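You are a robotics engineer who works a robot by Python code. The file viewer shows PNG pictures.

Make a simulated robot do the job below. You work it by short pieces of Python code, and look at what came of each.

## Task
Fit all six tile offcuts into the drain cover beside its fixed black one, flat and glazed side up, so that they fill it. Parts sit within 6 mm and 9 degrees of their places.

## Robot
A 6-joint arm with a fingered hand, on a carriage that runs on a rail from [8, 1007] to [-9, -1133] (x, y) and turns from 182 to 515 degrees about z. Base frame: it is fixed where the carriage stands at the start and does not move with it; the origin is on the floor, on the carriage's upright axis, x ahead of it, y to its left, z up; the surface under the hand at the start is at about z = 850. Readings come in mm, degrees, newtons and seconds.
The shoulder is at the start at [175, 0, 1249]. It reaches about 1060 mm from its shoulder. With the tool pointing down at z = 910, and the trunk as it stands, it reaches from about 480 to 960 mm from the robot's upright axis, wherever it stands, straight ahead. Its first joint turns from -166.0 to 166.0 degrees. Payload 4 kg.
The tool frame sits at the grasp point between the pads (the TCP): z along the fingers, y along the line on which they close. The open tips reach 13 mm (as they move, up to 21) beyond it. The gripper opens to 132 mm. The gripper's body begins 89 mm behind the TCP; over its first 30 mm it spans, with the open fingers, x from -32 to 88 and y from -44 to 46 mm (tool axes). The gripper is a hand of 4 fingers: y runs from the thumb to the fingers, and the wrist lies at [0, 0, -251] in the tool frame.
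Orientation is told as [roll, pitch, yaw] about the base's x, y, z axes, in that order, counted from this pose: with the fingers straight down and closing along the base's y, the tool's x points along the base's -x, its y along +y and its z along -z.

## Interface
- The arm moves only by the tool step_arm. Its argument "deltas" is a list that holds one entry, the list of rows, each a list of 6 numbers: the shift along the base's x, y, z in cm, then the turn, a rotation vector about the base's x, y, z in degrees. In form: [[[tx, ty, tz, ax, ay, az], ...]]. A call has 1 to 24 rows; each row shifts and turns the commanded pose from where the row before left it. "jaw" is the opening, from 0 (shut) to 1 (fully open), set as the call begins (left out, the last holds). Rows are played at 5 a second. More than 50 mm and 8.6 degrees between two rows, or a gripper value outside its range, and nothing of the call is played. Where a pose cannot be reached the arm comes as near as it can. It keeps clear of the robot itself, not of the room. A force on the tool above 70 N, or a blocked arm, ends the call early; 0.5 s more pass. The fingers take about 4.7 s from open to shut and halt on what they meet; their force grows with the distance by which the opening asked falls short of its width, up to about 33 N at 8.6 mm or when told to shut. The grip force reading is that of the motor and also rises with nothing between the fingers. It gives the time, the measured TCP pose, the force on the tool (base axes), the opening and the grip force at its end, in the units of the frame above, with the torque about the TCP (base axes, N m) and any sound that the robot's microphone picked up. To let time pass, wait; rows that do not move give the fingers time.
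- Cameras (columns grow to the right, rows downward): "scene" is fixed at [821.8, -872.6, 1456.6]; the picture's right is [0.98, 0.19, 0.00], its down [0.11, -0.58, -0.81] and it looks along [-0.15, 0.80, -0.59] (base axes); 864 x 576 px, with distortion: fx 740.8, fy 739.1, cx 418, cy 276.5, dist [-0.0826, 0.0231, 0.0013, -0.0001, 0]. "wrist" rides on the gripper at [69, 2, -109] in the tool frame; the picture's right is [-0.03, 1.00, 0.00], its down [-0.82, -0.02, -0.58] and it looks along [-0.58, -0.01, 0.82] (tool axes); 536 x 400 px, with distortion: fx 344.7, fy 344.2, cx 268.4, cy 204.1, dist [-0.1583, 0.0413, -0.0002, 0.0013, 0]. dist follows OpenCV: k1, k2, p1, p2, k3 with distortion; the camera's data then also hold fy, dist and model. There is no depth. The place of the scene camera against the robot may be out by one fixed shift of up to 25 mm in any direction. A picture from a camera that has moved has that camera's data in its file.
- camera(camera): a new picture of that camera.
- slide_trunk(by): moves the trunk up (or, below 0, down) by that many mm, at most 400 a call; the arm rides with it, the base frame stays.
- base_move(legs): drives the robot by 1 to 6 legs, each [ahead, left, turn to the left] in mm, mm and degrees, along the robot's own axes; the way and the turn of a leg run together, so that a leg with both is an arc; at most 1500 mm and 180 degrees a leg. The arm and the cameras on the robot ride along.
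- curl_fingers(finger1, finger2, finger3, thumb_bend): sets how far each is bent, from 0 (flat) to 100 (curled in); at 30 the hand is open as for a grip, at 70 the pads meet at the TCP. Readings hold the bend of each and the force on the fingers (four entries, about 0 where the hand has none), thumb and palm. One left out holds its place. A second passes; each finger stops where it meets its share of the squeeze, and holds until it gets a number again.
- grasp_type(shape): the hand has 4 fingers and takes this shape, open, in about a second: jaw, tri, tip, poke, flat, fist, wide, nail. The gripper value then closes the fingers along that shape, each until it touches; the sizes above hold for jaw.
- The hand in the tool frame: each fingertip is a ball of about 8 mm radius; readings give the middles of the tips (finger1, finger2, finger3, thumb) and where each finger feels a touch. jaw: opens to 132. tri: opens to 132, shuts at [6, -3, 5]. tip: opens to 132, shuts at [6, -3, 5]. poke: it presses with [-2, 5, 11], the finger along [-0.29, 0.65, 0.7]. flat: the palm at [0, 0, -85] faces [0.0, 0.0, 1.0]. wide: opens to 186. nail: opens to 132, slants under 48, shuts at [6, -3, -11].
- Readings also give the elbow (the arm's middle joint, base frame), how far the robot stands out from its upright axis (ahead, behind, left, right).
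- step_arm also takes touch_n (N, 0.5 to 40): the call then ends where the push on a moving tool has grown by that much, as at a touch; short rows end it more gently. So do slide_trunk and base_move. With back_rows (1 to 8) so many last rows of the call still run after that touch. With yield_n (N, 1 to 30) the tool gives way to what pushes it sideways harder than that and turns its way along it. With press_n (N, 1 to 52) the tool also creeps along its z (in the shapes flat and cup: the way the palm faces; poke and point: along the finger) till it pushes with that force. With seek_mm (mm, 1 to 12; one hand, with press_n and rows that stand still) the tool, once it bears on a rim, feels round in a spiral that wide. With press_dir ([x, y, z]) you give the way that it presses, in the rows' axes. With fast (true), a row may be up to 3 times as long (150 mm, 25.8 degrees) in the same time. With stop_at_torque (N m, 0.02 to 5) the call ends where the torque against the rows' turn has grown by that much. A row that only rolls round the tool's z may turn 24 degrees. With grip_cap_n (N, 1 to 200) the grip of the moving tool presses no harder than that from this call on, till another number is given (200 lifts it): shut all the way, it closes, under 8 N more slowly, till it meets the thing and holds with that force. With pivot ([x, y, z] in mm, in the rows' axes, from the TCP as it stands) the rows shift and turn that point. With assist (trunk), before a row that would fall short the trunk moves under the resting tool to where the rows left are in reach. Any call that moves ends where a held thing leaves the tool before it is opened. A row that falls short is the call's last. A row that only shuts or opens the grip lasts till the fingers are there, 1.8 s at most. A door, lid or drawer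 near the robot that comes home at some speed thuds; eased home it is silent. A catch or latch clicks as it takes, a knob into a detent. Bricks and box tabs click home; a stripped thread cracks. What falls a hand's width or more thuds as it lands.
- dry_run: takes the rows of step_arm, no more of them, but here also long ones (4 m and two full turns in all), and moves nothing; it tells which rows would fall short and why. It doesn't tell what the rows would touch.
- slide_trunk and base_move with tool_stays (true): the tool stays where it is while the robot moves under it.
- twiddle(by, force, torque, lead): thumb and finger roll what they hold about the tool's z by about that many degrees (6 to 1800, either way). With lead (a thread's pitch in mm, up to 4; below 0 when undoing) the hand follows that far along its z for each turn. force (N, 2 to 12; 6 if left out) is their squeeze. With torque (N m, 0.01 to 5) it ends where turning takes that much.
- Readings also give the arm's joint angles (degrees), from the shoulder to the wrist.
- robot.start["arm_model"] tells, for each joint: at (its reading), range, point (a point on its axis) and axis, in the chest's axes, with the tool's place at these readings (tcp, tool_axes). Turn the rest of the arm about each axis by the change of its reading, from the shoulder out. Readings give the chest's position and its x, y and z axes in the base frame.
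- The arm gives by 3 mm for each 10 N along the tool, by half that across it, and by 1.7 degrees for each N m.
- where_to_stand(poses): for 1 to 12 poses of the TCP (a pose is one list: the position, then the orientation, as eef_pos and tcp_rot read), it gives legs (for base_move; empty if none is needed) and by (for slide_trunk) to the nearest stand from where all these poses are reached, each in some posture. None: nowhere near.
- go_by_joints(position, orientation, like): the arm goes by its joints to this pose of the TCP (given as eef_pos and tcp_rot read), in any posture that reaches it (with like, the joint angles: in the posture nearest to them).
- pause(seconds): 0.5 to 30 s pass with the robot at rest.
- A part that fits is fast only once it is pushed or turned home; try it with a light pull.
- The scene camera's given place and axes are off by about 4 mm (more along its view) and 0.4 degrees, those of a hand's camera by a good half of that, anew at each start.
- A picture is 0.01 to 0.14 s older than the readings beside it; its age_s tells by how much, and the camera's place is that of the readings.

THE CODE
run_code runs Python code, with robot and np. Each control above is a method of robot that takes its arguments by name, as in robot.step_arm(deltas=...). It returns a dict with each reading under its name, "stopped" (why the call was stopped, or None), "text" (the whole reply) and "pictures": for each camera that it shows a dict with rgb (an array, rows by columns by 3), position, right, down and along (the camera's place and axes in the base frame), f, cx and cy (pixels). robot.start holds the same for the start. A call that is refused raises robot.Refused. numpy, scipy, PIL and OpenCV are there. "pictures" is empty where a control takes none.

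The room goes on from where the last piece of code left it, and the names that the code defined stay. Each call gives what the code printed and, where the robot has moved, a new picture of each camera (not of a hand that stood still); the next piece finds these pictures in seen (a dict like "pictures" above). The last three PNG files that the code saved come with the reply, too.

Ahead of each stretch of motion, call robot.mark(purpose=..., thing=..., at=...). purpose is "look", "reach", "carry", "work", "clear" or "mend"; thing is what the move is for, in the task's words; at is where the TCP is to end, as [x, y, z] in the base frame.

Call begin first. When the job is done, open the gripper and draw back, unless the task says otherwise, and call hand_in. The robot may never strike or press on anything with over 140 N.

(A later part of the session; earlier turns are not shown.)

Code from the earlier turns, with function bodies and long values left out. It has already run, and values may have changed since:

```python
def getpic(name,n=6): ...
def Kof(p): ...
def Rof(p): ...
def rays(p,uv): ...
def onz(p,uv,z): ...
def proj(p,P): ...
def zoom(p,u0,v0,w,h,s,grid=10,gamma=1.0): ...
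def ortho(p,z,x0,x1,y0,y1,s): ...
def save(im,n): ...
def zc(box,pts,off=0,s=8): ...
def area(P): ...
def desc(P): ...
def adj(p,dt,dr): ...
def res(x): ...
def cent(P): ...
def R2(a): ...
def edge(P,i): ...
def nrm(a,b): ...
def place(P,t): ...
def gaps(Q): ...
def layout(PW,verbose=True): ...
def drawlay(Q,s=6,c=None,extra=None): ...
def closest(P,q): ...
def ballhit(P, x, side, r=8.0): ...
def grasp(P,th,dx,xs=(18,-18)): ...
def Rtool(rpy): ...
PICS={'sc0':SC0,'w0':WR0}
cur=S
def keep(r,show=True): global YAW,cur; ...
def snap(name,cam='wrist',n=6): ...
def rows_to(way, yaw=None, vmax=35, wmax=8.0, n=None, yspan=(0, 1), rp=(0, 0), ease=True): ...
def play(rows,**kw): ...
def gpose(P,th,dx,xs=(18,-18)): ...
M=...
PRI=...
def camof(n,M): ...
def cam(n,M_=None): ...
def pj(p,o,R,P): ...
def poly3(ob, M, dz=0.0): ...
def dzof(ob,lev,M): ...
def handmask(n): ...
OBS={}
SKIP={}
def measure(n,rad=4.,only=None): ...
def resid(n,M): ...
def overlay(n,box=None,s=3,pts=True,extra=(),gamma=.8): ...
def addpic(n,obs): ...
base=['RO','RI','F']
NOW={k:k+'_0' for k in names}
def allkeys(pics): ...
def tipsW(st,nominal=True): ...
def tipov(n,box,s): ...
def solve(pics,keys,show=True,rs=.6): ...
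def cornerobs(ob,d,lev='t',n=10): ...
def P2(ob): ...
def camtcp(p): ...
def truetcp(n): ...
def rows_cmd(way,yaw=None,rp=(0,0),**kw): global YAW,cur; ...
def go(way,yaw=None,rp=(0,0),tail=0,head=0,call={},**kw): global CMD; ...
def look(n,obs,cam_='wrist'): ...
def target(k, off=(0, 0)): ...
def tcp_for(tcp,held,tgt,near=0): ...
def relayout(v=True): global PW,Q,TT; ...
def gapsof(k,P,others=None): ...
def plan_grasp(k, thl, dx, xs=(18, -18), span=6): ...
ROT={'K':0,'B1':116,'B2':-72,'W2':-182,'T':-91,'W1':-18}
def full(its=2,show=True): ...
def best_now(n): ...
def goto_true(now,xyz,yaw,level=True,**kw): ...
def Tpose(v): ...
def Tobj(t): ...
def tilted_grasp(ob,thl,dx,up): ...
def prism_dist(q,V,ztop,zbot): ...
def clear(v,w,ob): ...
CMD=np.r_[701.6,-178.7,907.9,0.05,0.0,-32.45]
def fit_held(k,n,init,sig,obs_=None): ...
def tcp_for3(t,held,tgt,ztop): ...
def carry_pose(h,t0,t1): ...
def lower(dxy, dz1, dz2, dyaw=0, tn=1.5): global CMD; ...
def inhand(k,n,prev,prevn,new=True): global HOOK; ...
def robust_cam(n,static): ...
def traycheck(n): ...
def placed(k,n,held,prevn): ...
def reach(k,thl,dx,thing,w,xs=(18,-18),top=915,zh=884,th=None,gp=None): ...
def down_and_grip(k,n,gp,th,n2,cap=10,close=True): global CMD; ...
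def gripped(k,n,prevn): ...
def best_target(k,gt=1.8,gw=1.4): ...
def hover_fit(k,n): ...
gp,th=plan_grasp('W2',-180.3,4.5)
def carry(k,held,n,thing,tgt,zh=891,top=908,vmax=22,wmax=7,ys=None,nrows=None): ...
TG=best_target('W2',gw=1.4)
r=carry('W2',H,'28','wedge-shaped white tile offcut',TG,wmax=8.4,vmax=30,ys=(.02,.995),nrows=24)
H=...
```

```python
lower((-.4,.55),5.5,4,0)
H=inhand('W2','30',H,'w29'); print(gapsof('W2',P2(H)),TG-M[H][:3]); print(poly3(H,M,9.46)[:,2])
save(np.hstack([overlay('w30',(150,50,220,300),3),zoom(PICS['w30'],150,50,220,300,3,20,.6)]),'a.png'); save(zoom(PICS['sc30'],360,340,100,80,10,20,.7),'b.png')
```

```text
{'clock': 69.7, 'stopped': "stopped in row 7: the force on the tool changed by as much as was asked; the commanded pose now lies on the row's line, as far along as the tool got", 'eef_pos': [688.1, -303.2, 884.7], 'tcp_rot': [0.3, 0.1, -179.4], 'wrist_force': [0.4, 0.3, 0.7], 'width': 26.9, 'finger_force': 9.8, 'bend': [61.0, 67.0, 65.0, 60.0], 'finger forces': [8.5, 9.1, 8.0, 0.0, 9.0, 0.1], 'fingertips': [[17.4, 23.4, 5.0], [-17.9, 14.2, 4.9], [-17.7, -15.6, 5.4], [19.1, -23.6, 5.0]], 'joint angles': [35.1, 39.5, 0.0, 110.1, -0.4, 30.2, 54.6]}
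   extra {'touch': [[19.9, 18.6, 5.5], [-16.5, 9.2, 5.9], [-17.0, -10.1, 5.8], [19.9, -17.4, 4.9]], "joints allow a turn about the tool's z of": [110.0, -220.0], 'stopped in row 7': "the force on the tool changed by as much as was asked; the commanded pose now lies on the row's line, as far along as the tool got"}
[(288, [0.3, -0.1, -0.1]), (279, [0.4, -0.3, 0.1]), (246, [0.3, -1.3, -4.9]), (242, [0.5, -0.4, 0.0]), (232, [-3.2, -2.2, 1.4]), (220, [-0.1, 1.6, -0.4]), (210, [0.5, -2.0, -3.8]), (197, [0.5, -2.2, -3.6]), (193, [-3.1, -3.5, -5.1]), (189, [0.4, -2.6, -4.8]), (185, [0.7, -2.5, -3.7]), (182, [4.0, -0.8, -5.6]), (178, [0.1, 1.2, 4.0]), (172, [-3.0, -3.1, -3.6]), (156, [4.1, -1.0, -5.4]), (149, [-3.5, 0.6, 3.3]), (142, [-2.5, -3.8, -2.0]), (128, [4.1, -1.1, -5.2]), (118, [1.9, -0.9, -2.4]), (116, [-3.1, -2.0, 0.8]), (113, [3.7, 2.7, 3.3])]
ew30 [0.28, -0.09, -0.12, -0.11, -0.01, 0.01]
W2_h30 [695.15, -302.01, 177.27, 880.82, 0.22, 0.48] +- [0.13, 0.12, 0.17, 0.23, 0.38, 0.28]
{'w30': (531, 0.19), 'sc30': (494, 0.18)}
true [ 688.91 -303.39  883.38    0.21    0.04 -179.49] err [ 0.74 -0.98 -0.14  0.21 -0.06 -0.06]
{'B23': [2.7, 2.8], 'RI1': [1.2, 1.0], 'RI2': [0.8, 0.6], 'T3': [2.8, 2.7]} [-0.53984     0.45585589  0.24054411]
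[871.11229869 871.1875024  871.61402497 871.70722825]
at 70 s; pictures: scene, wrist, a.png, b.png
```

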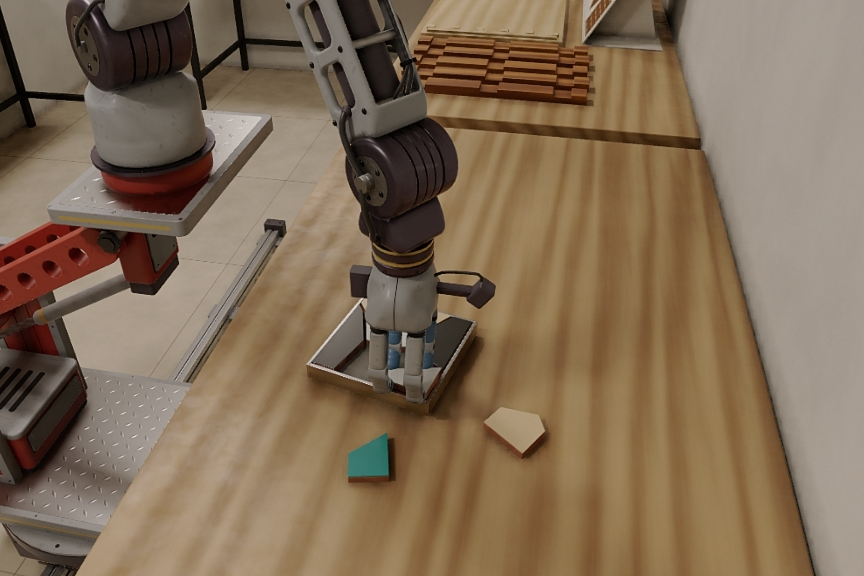

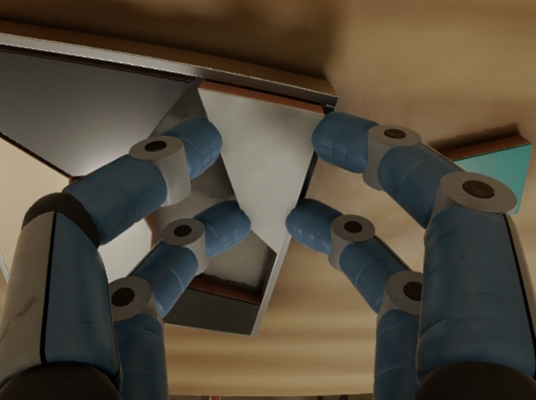

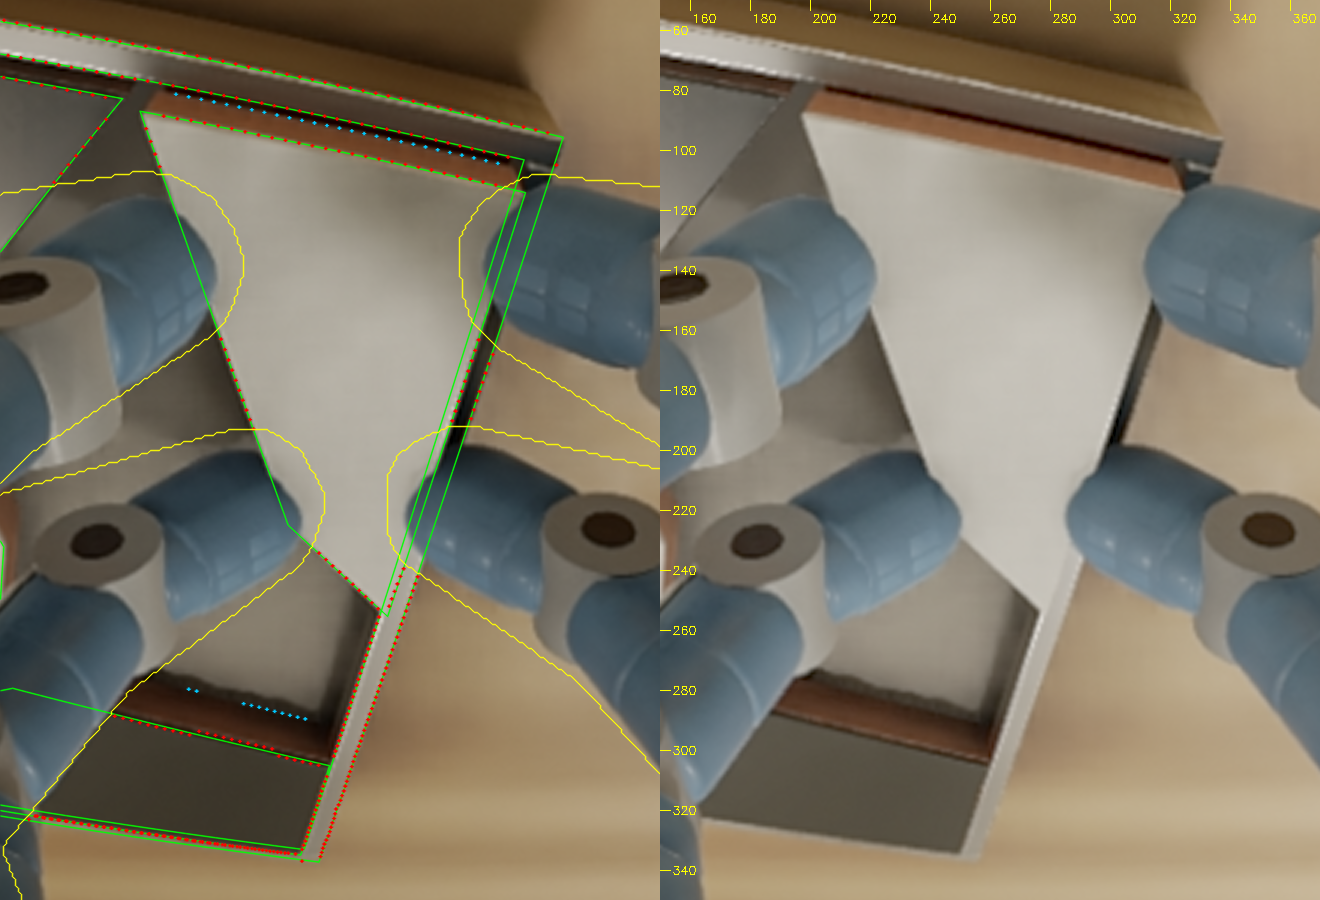

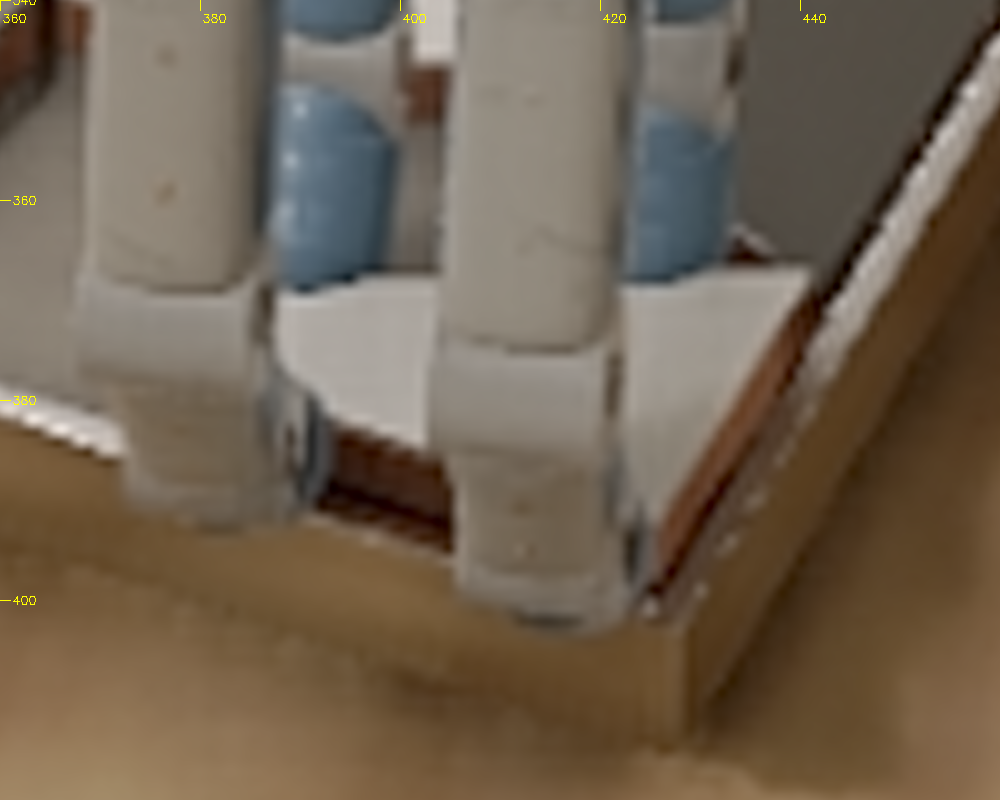

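```python
robot.mark(purpose='clear',thing='wedge-shaped white tile offcut',at=[float(v) for v in cur['eef_pos']])
go([CMD[:3]+[-.4,.1,0]],CMD[5],tuple(CMD[3:5]),n=1,tail=4,call=dict(jaw=44/132))
placed('W2','31',H,'30')
```

```text
{'clock': 71.9, 'stopped': None, 'eef_pos': [688.0, -303.2, 884.7], 'tcp_rot': [0.2, 0.1, -179.4], 'wrist_force': [-0.3, 0.8, -0.7], 'width': 44.2, 'finger_force': 0.1, 'bend': [57.0, 57.0, 57.0, 56.0], 'finger forces': [0.0, 0.0, 0.0, 0.1, 0.0, 0.1], 'fingertips': [[17.1, 29.7, 5.2], [-18.1, 29.5, 4.9], [-17.5, -29.7, 6.1], [19.5, -30.1, 5.3]], 'joint angles': [35.1, 39.5, 0.0, 110.1, -0.3, 30.2, 54.6]}
   extra {'mean force': [0.02, -0.13, 0.19], "joints allow a turn about the tool's z of": [120.0, -220.0]}
CMD [ 687.77 -302.31  883.53    0.      0.1  -179.43]
ew31 [0.14, -0.07, -0.27, -0.1, 0.0, -0.02]
W2_in31 [694.15, -301.6, 176.99] +- [0.08, 0.07, 0.12]
{'w31': (635, 0.23), 'sc31': (484, 0.15)}
{'B23': [1.6, 1.8], 'RI1': [1.6, 1.0], 'RI2': [2.0, 1.6], 'T3': [2.4, 2.0]} [ 694.51008304 -301.40574145  177.50371649]
free: 873.15 W2_in31 [693.88, -301.65, 176.9, 872.57, 1.08, -0.08] +- [0.14, 0.08, 0.15, 0.25, 1.09, 0.33]
{'w31': (635, 0.14), 'sc31': (484, 0.16)}
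at 72 s; pictures: scene, wrist, a.png, b.png
```

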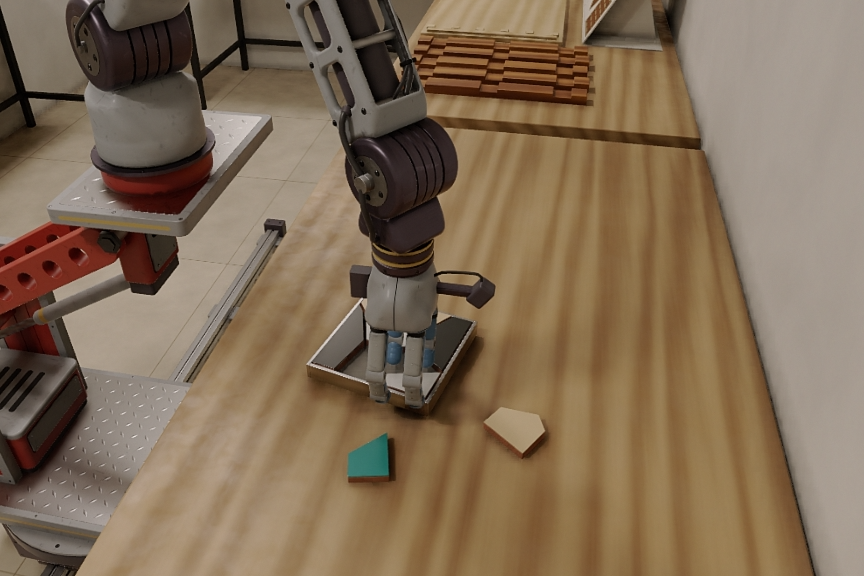

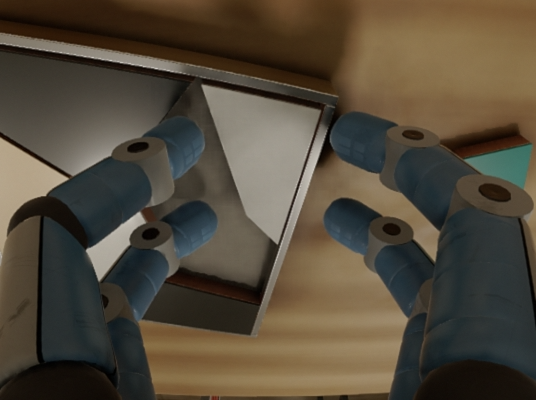

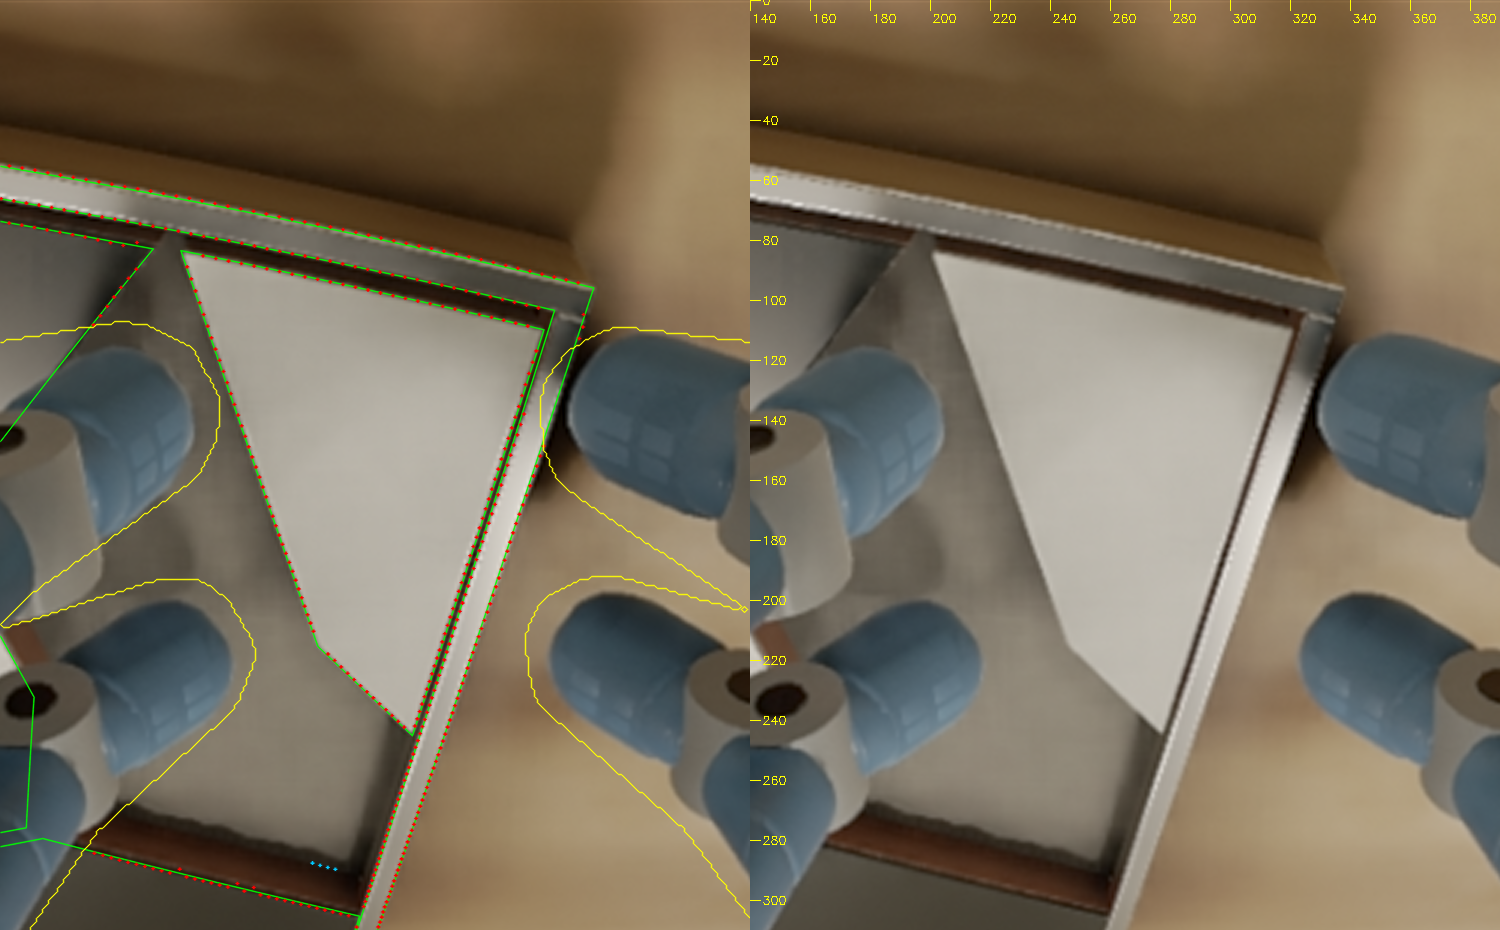

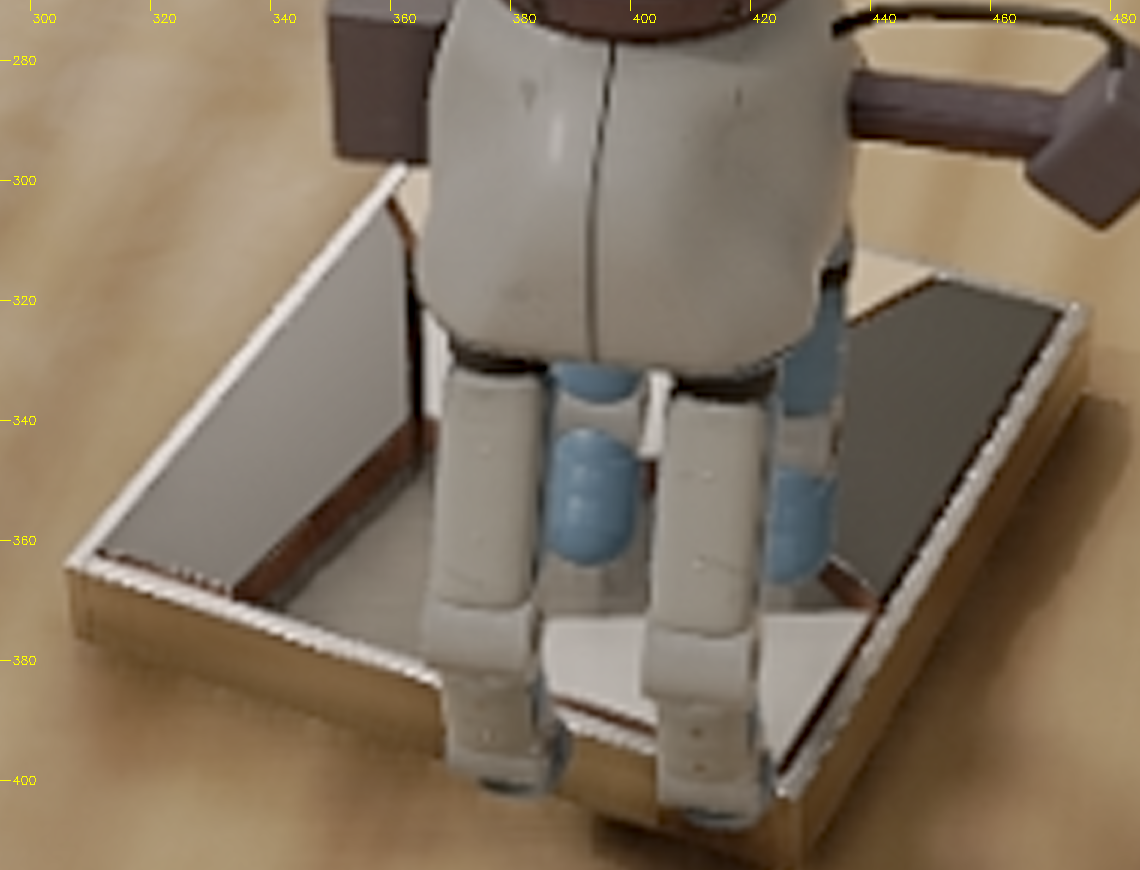

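```python
def plan_T():
    P=P2(NOW['T']); a=[np.degrees(np.arctan2(*(edge(P,i)[1]-edge(P,i)[0])[::-1])) for i in(1,3)]
    a=[-75+((x+75+90)%180-90) for x in a]; th=np.mean(a); gp,g=gpose(P,th,18,(-18,)); print(a,gp,g['w'],g['sl'],g['m']); return gp,th
gp,th=plan_T()
reach('T',0,0,'teal tile offcut',55,th=th,gp=gp,zh=885,top=912)
hover_fit('T','32')
```

```text
[np.float64(-76.86950400460937), np.float64(-75.93837865684475)] [ 676.01071406 -422.6781277 ] [np.float64(40.274871214987314)] [np.float64(-0.46556267388229705), np.float64(-0.4655626738823169)] [np.float64(22.36136621162479), np.float64(7.628211574732981)]
15 every row is in reach
{'clock': 75.3, 'stopped': None, 'eef_pos': [676.4, -422.2, 886.2], 'tcp_rot': [0.2, 0.2, -76.5], 'wrist_force': [-1.2, 0.5, -0.3], 'width': 54.7, 'finger_force': 0.1, 'bend': [53.0, 54.0, 53.0, 53.0], 'finger forces': [0.1, 0.0, 0.0, 0.0, 0.0, 0.0], 'fingertips': [[18.1, 36.1, 5.3], [-17.7, 35.0, 4.1], [-17.5, -34.9, 6.7], [19.4, -34.4, 4.6]], 'joint angles': [45.4, 45.4, 0.0, 96.2, 0.4, 38.5, -59.2]}
   extra {"joints allow a turn about the tool's z of": [230.0, -110.0]}
CMD [ 676.01 -422.68  885.      0.      0.1   -76.4 ]
ew32 [0.68, 0.03, -0.93, -0.0, -0.01, 0.07]
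{'w32': (127, 0.16)}
true [ 676.6  -421.68  886.06    0.13    0.35  -76.62] err [ 0.58  1.    1.06  0.13  0.25 -0.22]
at 75 s; pictures: scene, wrist, a.png
```

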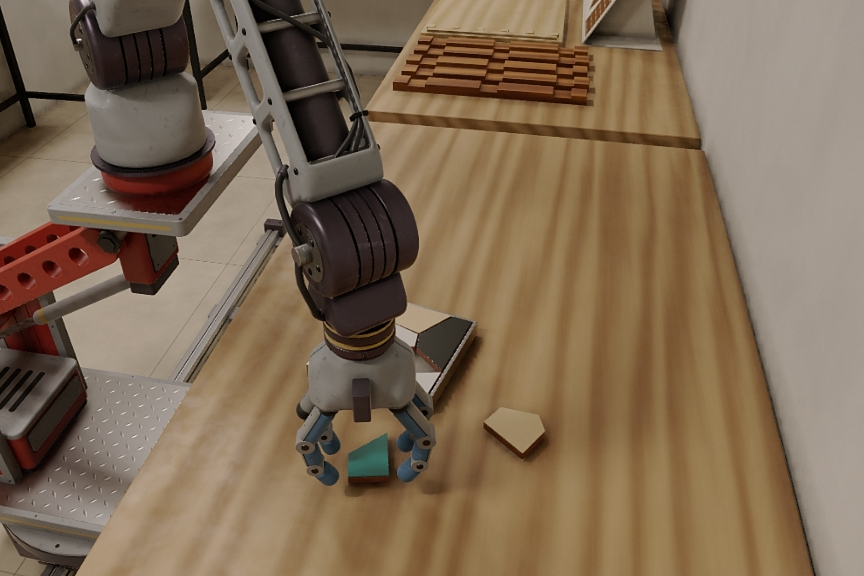

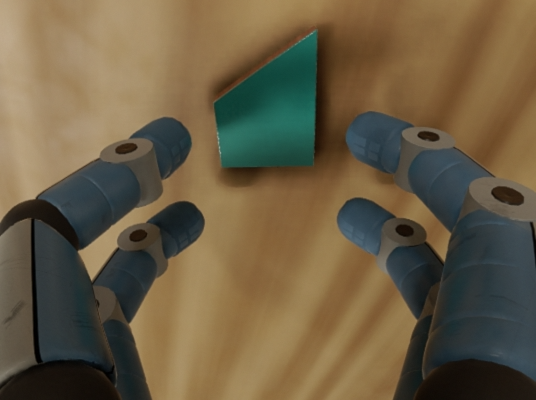

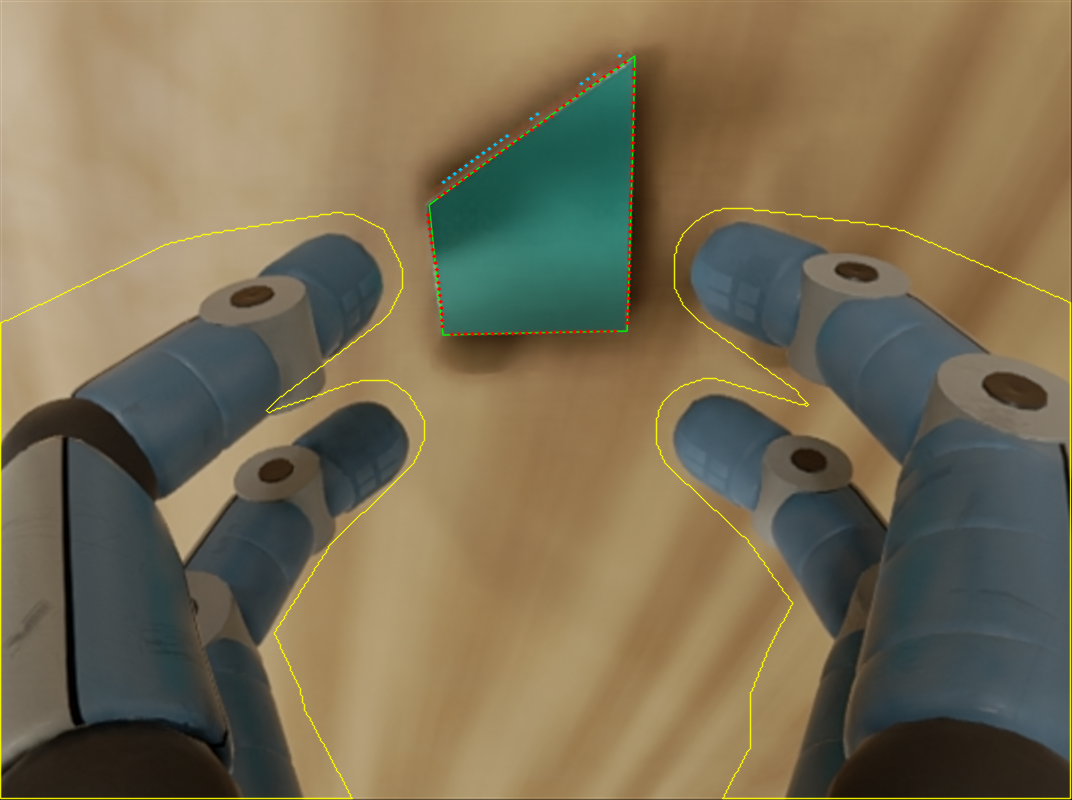

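```python
pics=['sc0','w0','w1','w4','w5','w7','w10','w11','sc11','w14','w15','w21','w22','w26','w27','sc27','w31','w32']
full(2,False)
print({k:M[k].round(2) for k in('wm','zt','h','hr','hf','ai','ao','tray')})
for k in('K','B1','W1','W2'): print(gapsof(k,P2(NOW[k])))
gp,th=plan_T()
down_and_grip('T','32',gp,th,'33',close=False)
look('w33',[NOW['T']]); M['ew33']=M['ew32'].copy(); PRI['ew33']=(M['ew32']*.7,np.r_[.8,.8,.8,.1,.1,.1])
for rad in(6,3):
    measure('w33',rad); OBS['w33']=[e for e in OBS['w33'] if e[2]!='b']; solve(['w33'],['ew33'],rad<4,rad/3)
t=truetcp('w33'); print(t,'offset in hand axes',R2(-t[5])@(t[:2]-gp),t[5]-th)
```

```text
gap [2.13 1.57] rms 0.13
{'B1': array([ 661. , -184.3,  115.9]), 'K': array([ 604.5, -245.7,    2.4]), 'B2': array([ 639.6, -277.3,  -72.1]), 'W2': array([ 694.5, -301.5,  177.7]), 'T': array([ 686.5, -268.3,  -91.4]), 'W1': array([ 651.8, -224.3,  -18. ])}
t 31
{'wm': array([ 0.19, -0.32,  0.51,  0.05, -0.14,  0.08]), 'zt': array([851.73]), 'h': array([9.44]), 'hr': array([19.18]), 'hf': array([11.95]), 'ai': array([71.73]), 'ao': array([75.54]), 'tray': array([ 663.1 , -237.67,  -13.45])}
{'B13': [2.6, 2.5], 'RI0': [1.4, 1.1], 'RI1': [0.8, 0.8], 'B21': [2.2, 2.5], 'W10': [3.1, 3.9]}
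{'RI3': [0.8, 2.5], 'RI0': [1.2, 1.7], 'F0': [2.0, 2.7], 'K4': [2.6, 2.5], 'W14': [-0.0, 2.3]}
{'B14': [-0.0, 2.3], 'K3': [3.1, 3.9], 'B20': [2.5, 2.8], 'T1': [2.2, 2.7], 'F1': [2.4, 2.1]}
{'B23': [1.6, 1.8], 'RI1': [1.7, 1.2], 'RI2': [2.0, 1.7], 'T3': [2.2, 2.1]}
[np.float64(-75.40895979826068), np.float64(-75.81034259648317)] [ 676.04609988 -422.74495367] [np.float64(40.41665762346303)] [np.float64(0.20069139911124492), np.float64(0.2006913991112433)] [np.float64(22.719261203900647), np.float64(7.525813758137114)]
{'clock': 77.6, 'stopped': "stopped in row 9: the force on the tool changed by as much as was asked; the commanded pose now lies on the row's line, as far along as the tool got", 'eef_pos': [675.0, -424.8, 865.2], 'tcp_rot': [0.1, 0.2, -75.4], 'wrist_force': [0.1, 0.1, 0.3], 'width': 54.8, 'finger_force': 0.1, 'bend': [53.0, 54.0, 53.0, 53.0], 'finger forces': [0.0, 0.0, 0.3, 0.1, 0.0, 0.0], 'fingertips': [[18.1, 36.1, 5.3], [-17.7, 35.0, 4.1], [-17.3, -35.5, 6.1], [19.4, -34.4, 4.6]], 'joint angles': [45.6, 47.5, 0.0, 96.0, 0.3, 36.6, -60.4]}
   extra {'touch': [None, None, [-21.1, -35.9, 15.4], None], "joints allow a turn about the tool's z of": [230.0, -110.0], 'stopped in row 9': "the force on the tool changed by as much as was asked; the commanded pose now lies on the row's line, as far along as the tool got"}
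z true about 864.885040132624
ew33 [0.17, -0.5, -0.36, -0.03, 0.05, -0.03]
{'w33': (108, 0.19)}
[ 675.3272145  -424.33009151  864.36989694    0.10652219    0.28264474  -75.53662223] offset in hand axes [ 1.3553512  -1.09200792] 0.07302896685922633
at 78 s; pictures: scene, wrist
```

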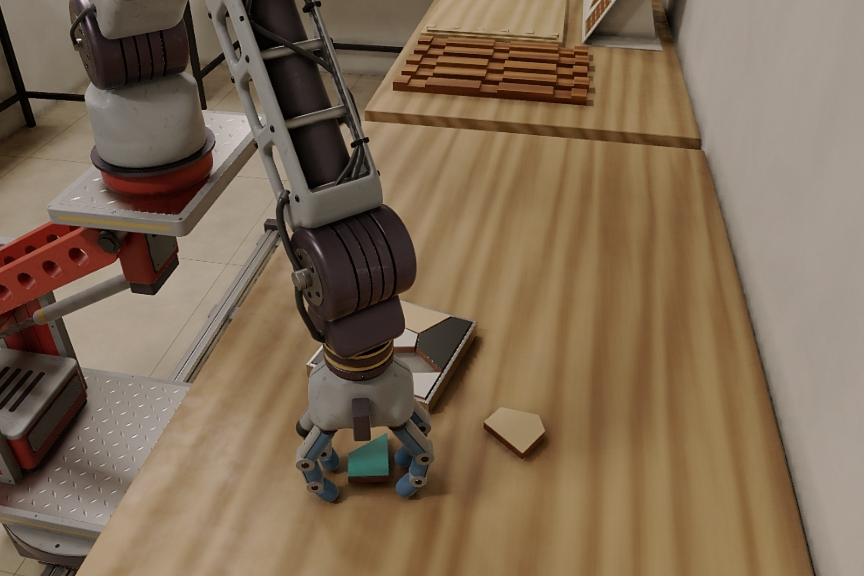

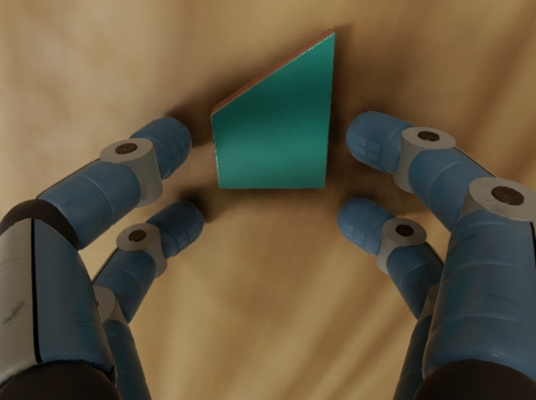

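```python
r=keep(robot.curl_fingers(finger1=70,thumb_bend=70)); print(r['text'])
H=gripped('T','34','33')
```

```text
{'clock': 78.8, 'stopped': None, 'eef_pos': [675.5, -424.8, 867.6], 'tcp_rot': [0.0, 0.3, -75.5], 'wrist_force': [-2.0, 0.5, 5.5], 'width': 38.8, 'finger_force': 4.2, 'bend': [57.0, 54.0, 53.0, 64.0], 'finger forces': [1.3, 0.1, 0.0, 0.1, 6.5, 0.0], 'fingertips': [[18.1, 27.8, 8.2], [-17.7, 35.0, 4.1], [-17.3, -35.5, 6.1], [18.5, -26.0, 9.0]], 'joint angles': [45.6, 47.5, 0.0, 95.7, 0.0, 37.2, -60.2]}
   extra {'mean force': [-1.22, -0.12, 3.01], 'touch': [[18.3, 22.1, 7.8], None, None, [18.5, -26.5, 16.9]]}
clock: 78.8
eef_pos: [675.5, -424.8, 867.6]
tcp_rot: [0.0, 0.3, -75.5]
wrist_force: [-2.0, 0.5, 5.5]
mean force: [-1.22, -0.12, 3.01]
moment: [0.06, 0.19, 0.02]
width: 38.8
finger_force: 4.2
shape: fingers
bend: [57.0, 54.0, 53.0, 64.0]
finger forces: [1.3, 0.1, 0.0, 0.1, 6.5, 0.0]
fingertips: [[18.1, 27.8, 8.2], [-17.7, 35.0, 4.1], [-17.3, -35.5, 6.1], [18.5, -26.0, 9.0]]
touch: [[18.3, 22.1, 7.8], -, -, [18.5, -26.5, 16.9]]
joint angles: [45.6, 47.5, 0.0, 95.7, 0.0, 37.2, -60.2]
elbow: [496.1, -241.5, 1394.2]
trunk travel left (down, up): [-454.0, 174.0]
robot x, y, heading: [1.6, 0.4, -0.2]
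stands out: [748.0, 300.0, 1238.0, 1364.0]
chest position: [258.5, -1.0, 1138.6]
chest axes: [[1.0, 0.0, 0.0002], [0.0, 1.0, -0.0001], [-0.0002, 0.0001, 1.0]]
T_h34 [672.59, -404.87, 1.16, 861.17, 0.05, 0.05] +- [0.73, 0.73, 0.19, 0.15, 0.29, 0.28]
ew34 [0.14, -0.4, -0.17, -0.03, 0.04, -0.02]
{'w34': (94, 0.13)}
true [ 673.85 -424.31  866.86   -0.19    0.3   -75.48] err [-1.7  -0.79  2.86 -0.19  0.2  -0.04] depth 5.681914829523862
at 79 s; pictures: scene, wrist, a.png
```

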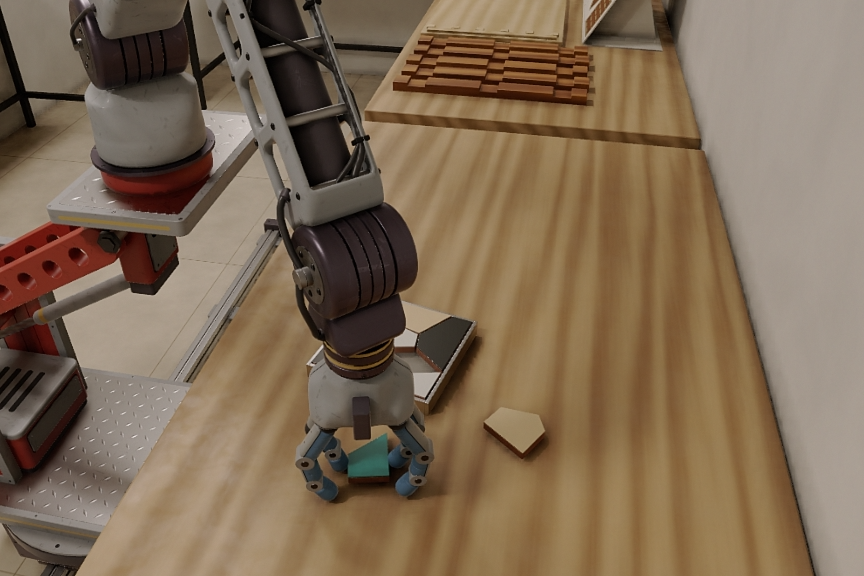

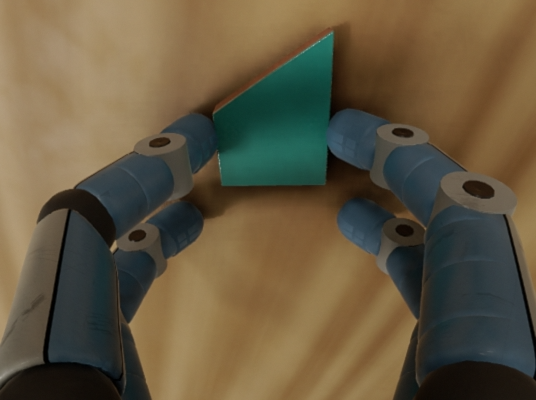

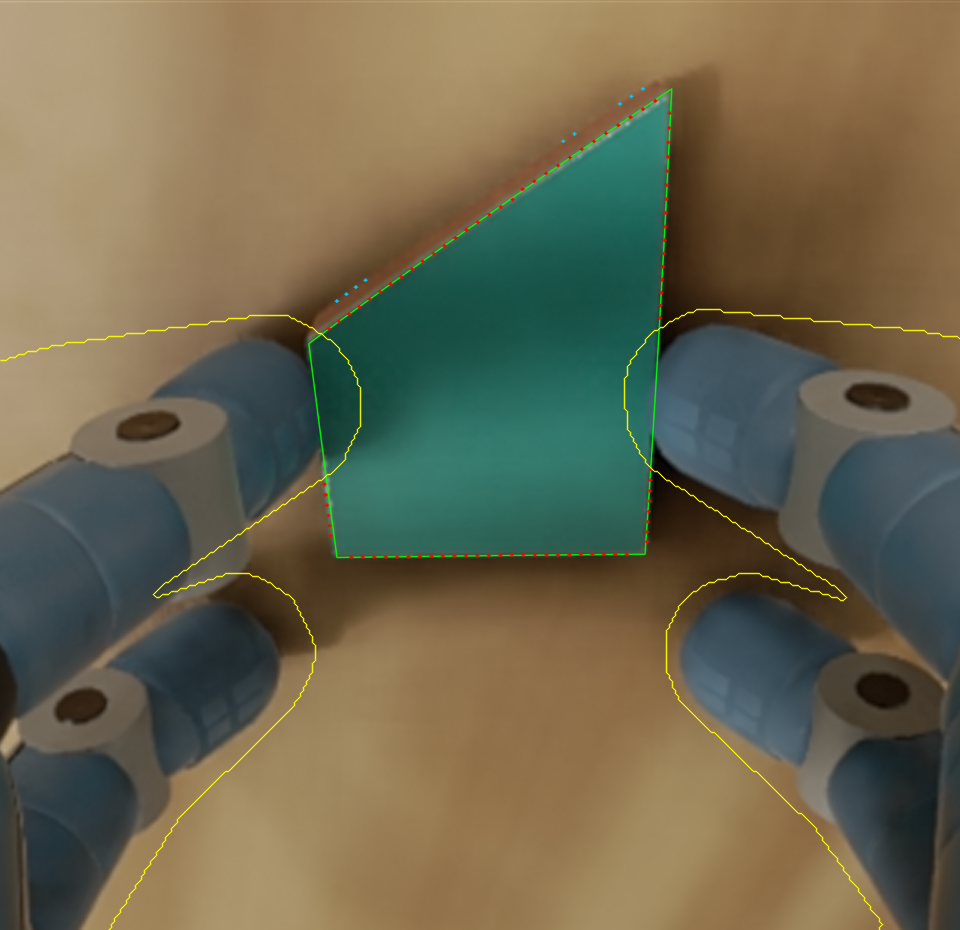

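```python
r=go([CMD[:3]+[0,0,3.6]],CMD[5],tuple(CMD[3:5]),n=2,tail=3); print(r['text'])
```

```text
{'clock': 79.9, 'stopped': None, 'eef_pos': [674.8, -424.1, 868.1], 'tcp_rot': [0.1, 0.3, -75.5], 'wrist_force': [-0.6, -0.6, 1.2], 'width': 38.0, 'finger_force': 3.2, 'bend': [57.0, 54.0, 53.0, 65.0], 'finger forces': [2.9, 0.1, 0.0, 0.0, 4.2, 0.1], 'fingertips': [[18.2, 27.9, 8.6], [-17.7, 35.0, 4.1], [-17.3, -35.5, 6.1], [17.6, -25.3, 10.1]], 'joint angles': [45.5, 47.3, 0.0, 95.9, 0.3, 37.0, -60.2]}
   extra {'mean force': [-1.04, -0.16, 1.72], 'touch': [[18.1, 22.1, 8.9], None, None, [19.5, -20.5, 12.3]], "joints allow a turn about the tool's z of": [230.0, -110.0]}
CMD [ 675.55 -423.52  867.6     0.      0.1   -75.44]
clock: 79.9
eef_pos: [674.8, -424.1, 868.1]
tcp_rot: [0.1, 0.3, -75.5]
wrist_force: [-0.6, -0.6, 1.2]
mean force: [-1.04, -0.16, 1.72]
moment: [0.03, 0.04, 0.02]
width: 38.0
finger_force: 3.2
shape: fingers
bend: [57.0, 54.0, 53.0, 65.0]
finger forces: [2.9, 0.1, 0.0, 0.0, 4.2, 0.1]
fingertips: [[18.2, 27.9, 8.6], [-17.7, 35.0, 4.1], [-17.3, -35.5, 6.1], [17.6, -25.3, 10.1]]
touch: [[18.1, 22.1, 8.9], -, -, [19.5, -20.5, 12.3]]
joint angles: [45.5, 47.3, 0.0, 95.9, 0.3, 37.0, -60.2]
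elbow: [495.6, -240.5, 1394.1]
joints allow a turn about the tool's z of: [230.0, -110.0]
trunk travel left (down, up): [-454.0, 174.0]
robot x, y, heading: [1.6, 0.4, -0.2]
stands out: [749.0, 300.0, 1238.0, 1364.0]
chest position: [258.6, -1.1, 1138.5]
chest axes: [[1.0, 0.0, 0.0], [0.0, 1.0, 0.0], [0.0, 0.0, 1.0]]
at 80 s; pictures: scene, wrist
```

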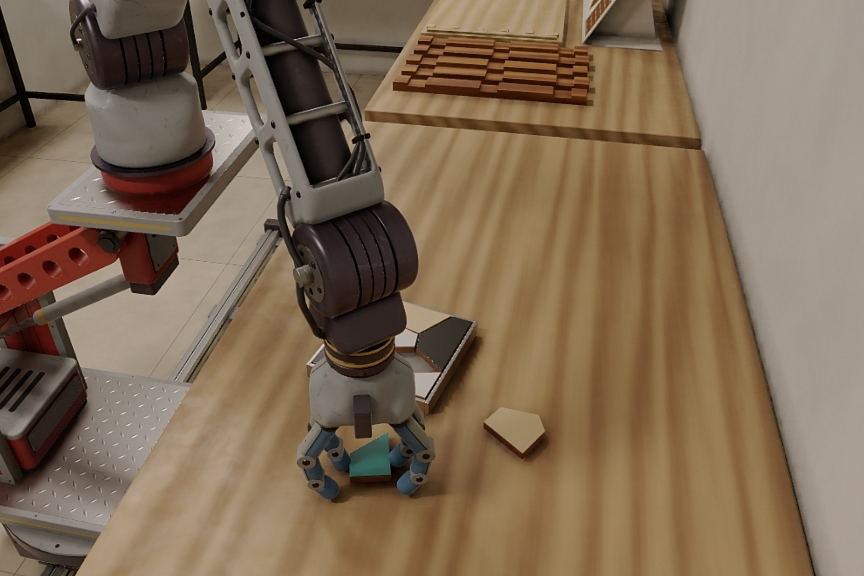

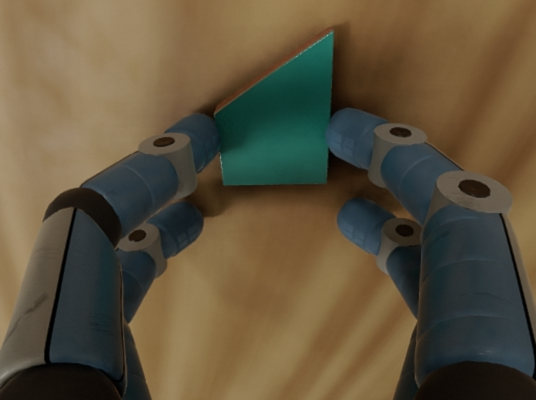

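```python
TG=best_target('T',gt=2.0)
xy,yw=tcp_for(truetcp('w34'),M[H],TG,ROT['T'])
robot.mark(purpose='carry',thing='teal tile offcut',at=[float(xy[0]),float(xy[1]),890.])
r=go([CMD[:3]+[0,0,8]],CMD[5],tuple(CMD[3:5]),n=2,tail=2)
init=M[H]+[.5,0,0,7,0,0]; ob='T_h35'; M[ob]=init.copy(); PRI[ob]=(init.copy(),np.r_[3,3,3,1.5,5,5])
look('w35',[ob]); look('sc35',[ob],'scene'); M['ew35']=M['ew33'].copy(); PRI['ew35']=(M['ew33']*.7,np.r_[.7,.7,.7,.1,.1,.1])
for rad in(7,4,2.5):
    measure('w35',rad); measure('sc35',2)
    if rad>3: OBS['w35']=[e for e in OBS['w35'] if e[2]!='b']
    solve(['w35','sc35'],[ob,'ew35'],rad<3,rad/4)
H=ob; print(truetcp('w35'))
save(np.hstack([overlay('w35',(150,0,240,240),3),overlay('sc35',(325,405,90,90),8)]),'a.png')
```

```text
target [ 686.51 -268.08  -91.42] nominal [ 686.43 -268.26  -90.95] {'B24': [2.0, 2.5], 'W21': [2.1, 2.4], 'F2': [2.0, 2.0], 'W12': [2.1, 2.4]}
{'clock': 80.8, 'stopped': None, 'eef_pos': [676.1, -424.6, 875.3], 'tcp_rot': [0.1, 0.2, -75.6], 'wrist_force': [-0.5, 0.5, -0.4], 'width': 38.0, 'finger_force': 2.3, 'bend': [57.0, 54.0, 53.0, 65.0], 'finger forces': [2.9, 0.0, 0.1, 0.0, 2.8, 0.0], 'fingertips': [[18.2, 29.0, 9.2], [-17.7, 35.0, 4.1], [-17.3, -35.5, 6.1], [18.3, -23.6, 8.5]], 'joint angles': [45.5, 46.5, 0.0, 96.1, 0.4, 37.5, -60.3]}
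   extra {'mean force': [-0.06, 0.32, -0.29], 'touch': [[18.6, 22.1, 7.9], None, None, [17.4, -17.3, 8.8]], "joints allow a turn about the tool's z of": [230.0, -110.0]}
CMD [ 675.55 -423.52  875.6     0.      0.1   -75.44]
T_h35 [675.41, -404.19, 1.16, 868.6, -4.04, -0.47] +- [0.32, 0.45, 0.25, 0.57, 0.92, 0.7]
ew35 [0.44, 0.29, 2.12, -0.05, 0.04, -0.02]
{'w35': (85, 0.25), 'sc35': (68, 0.22)}
[ 676.7334968  -425.66434262  873.23642905    0.07718771    0.24902818  -75.52412142]
at 81 s; pictures: scene, wrist, a.png
```

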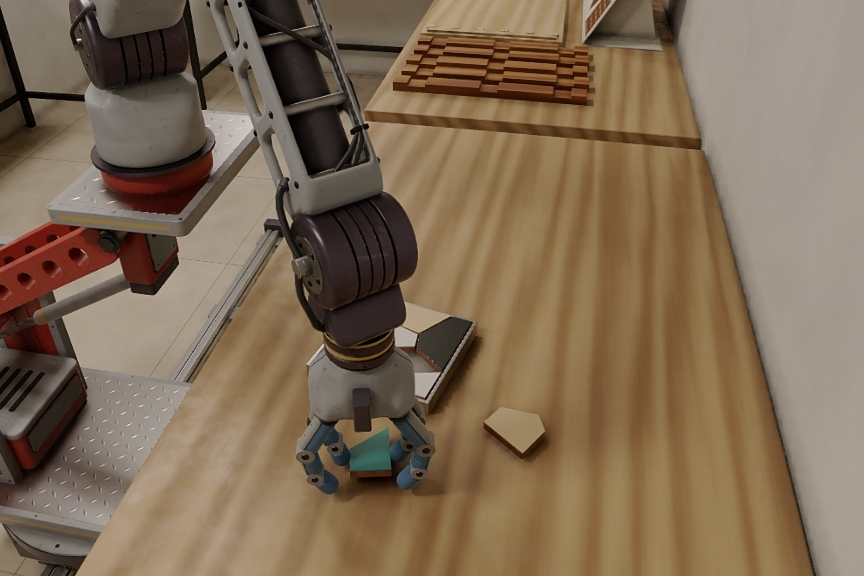

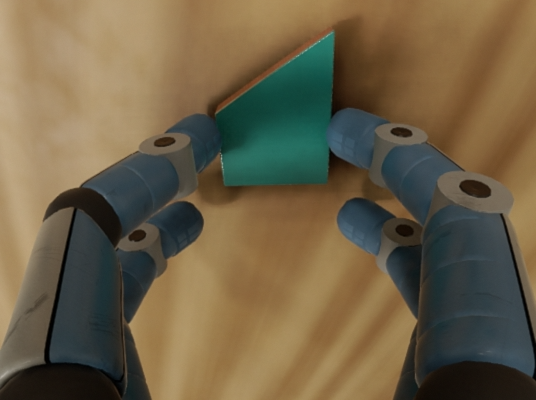

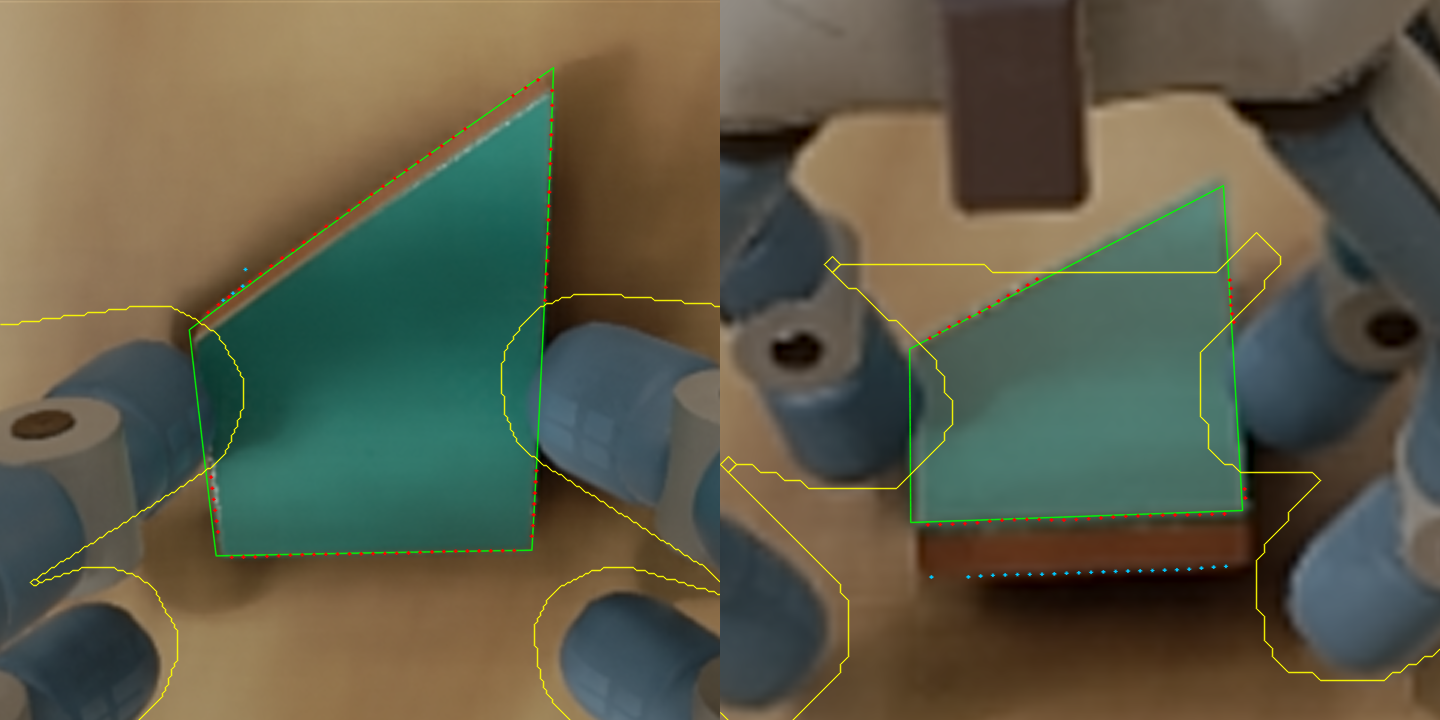

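```python
M['ew35']=M['ew34'].copy(); PRI['ew35']=(M['ew34'].copy(),np.r_[.7,.7,.7,.1,.1,.1])
init=carry_pose(M['T_h34'],truetcp('w34'),truetcp('w35'))+[.7,0,0,-.8,0,0]; M[H]=init.copy(); PRI[H]=(init.copy(),np.r_[2,2,2,1,2,2])
for rad in(3,2.5):
    measure('w35',rad); measure('sc35',2); solve(['w35','sc35'],[H,'ew35'],rad<3,rad/4)
print(truetcp('w35')); save(np.hstack([overlay('w35',(150,0,240,240),3),overlay('sc35',(325,405,90,90),8)]),'b.png')
if np.abs(M[H][4:]).max()<2.5:
    t=truetcp('w35'); err=t-CMD; xy,yw=tcp_for(t,M[H],TG,ROT['T']); xy=xy-err[:2]*.5; p0=CMD[:3].copy(); zh=888.5+t[2]-M[H][3]; print(xy,yw,zh)
    way=[p0+[0,0,26],[*(p0[:2]*.6+xy*.4),910],[*(p0[:2]*.08+xy*.92),906],[*xy,zh]]
    r=go(way,yw-err[5],tuple(CMD[3:5]),tail=1,vmax=18,wmax=7,yspan=(.03,.97))
    if not r['stopped']:
        H=inhand('T','36',H,'w35'); print(gapsof('T',P2(H)),TG-M[H][:3]); save(overlay('w36'),'a.png')
```

```text
T_h35 [675.66, -403.5, 1.43, 868.39, -1.28, 0.47] +- [0.29, 0.42, 0.23, 0.53, 0.81, 0.59]
ew35 [0.34, -0.73, -1.05, -0.02, 0.05, -0.02]
{'w35': (110, 0.18), 'sc35': (66, 0.22)}
[ 676.04978878 -423.03750901  875.20666452    0.08864759    0.27853031  -75.52109353]
[ 666.73371512 -267.74613364] -168.3679522951237 895.3133892243648
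{'clock': 84.3, 'stopped': None, 'eef_pos': [668.3, -268.8, 895.8], 'tcp_rot': [0.2, 0.1, -168.4], 'wrist_force': [-0.2, -0.2, -1.1], 'width': 38.0, 'finger_force': 3.1, 'bend': [57.0, 54.0, 53.0, 65.0], 'finger forces': [2.8, 0.0, 0.0, 0.0, 2.8, 0.0], 'fingertips': [[18.2, 29.0, 9.2], [-17.7, 35.0, 4.1], [-17.3, -35.5, 6.1], [18.3, -23.6, 8.5]], 'joint angles': [33.3, 35.3, 0.0, 116.8, -0.3, 27.7, 45.3]}
   extra {'touch': [[18.3, 22.2, 7.4], None, None, [17.9, -18.6, 8.8]], "joints allow a turn about the tool's z of": [120.0, -210.0]}
CMD [ 666.73 -267.75  895.31    0.      0.1  -168.29]
[(354, [-0.6, -0.9, 0.3]), (350, [-0.2, 0.2, 0.2]), (330, [-0.0, -0.5, 0.0]), (257, [1.5, -2.1, -1.4]), (248, [3.7, 1.2, 0.8]), (237, [0.8, -1.8, -2.0]), (232, [-3.4, -0.4, -0.8]), (218, [-1.7, 1.4, 0.8]), (206, [-1.9, 1.3, 0.8]), (204, [1.3, -0.9, -0.9]), (201, [1.4, -1.0, -0.9]), (198, [-3.9, -0.4, -0.7]), (186, [-2.1, 3.1, 1.9]), (181, [1.4, 2.1, 2.7]), (177, [1.1, 1.3, 3.0]), (163, [-2.3, -2.3, -1.5]), (156, [-2.4, -2.3, -1.7]), (148, [3.0, 0.9, 0.1]), (136, [-2.6, 2.0, 1.3]), (116, [0.9, -1.6, 0.5]), (93, [3.9, -2.8, -1.9])]
ew36 [-0.84, -0.98, 0.28, -0.37, 0.14, -0.08]
T_h36 [687.58, -268.88, -91.46, 887.94, 0.23, 1.11] +- [0.09, 0.09, 0.16, 0.16, 0.33, 0.27]
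{'w36': (663, 0.24), 'sc36': (783, 0.18)}
true [ 667.92 -268.6   894.37    0.25   -0.31 -168.17] err [ 1.19 -0.85 -0.95  0.25 -0.41  0.12]
{'B24': [2.8, 3.4], 'W21': [1.0, 1.4], 'F2': [1.9, 1.8], 'W12': [3.1, 3.3]} [-1.06394386  0.80323311  0.04728736]
at 84 s; pictures: scene, wrist, b.png, a.png
```

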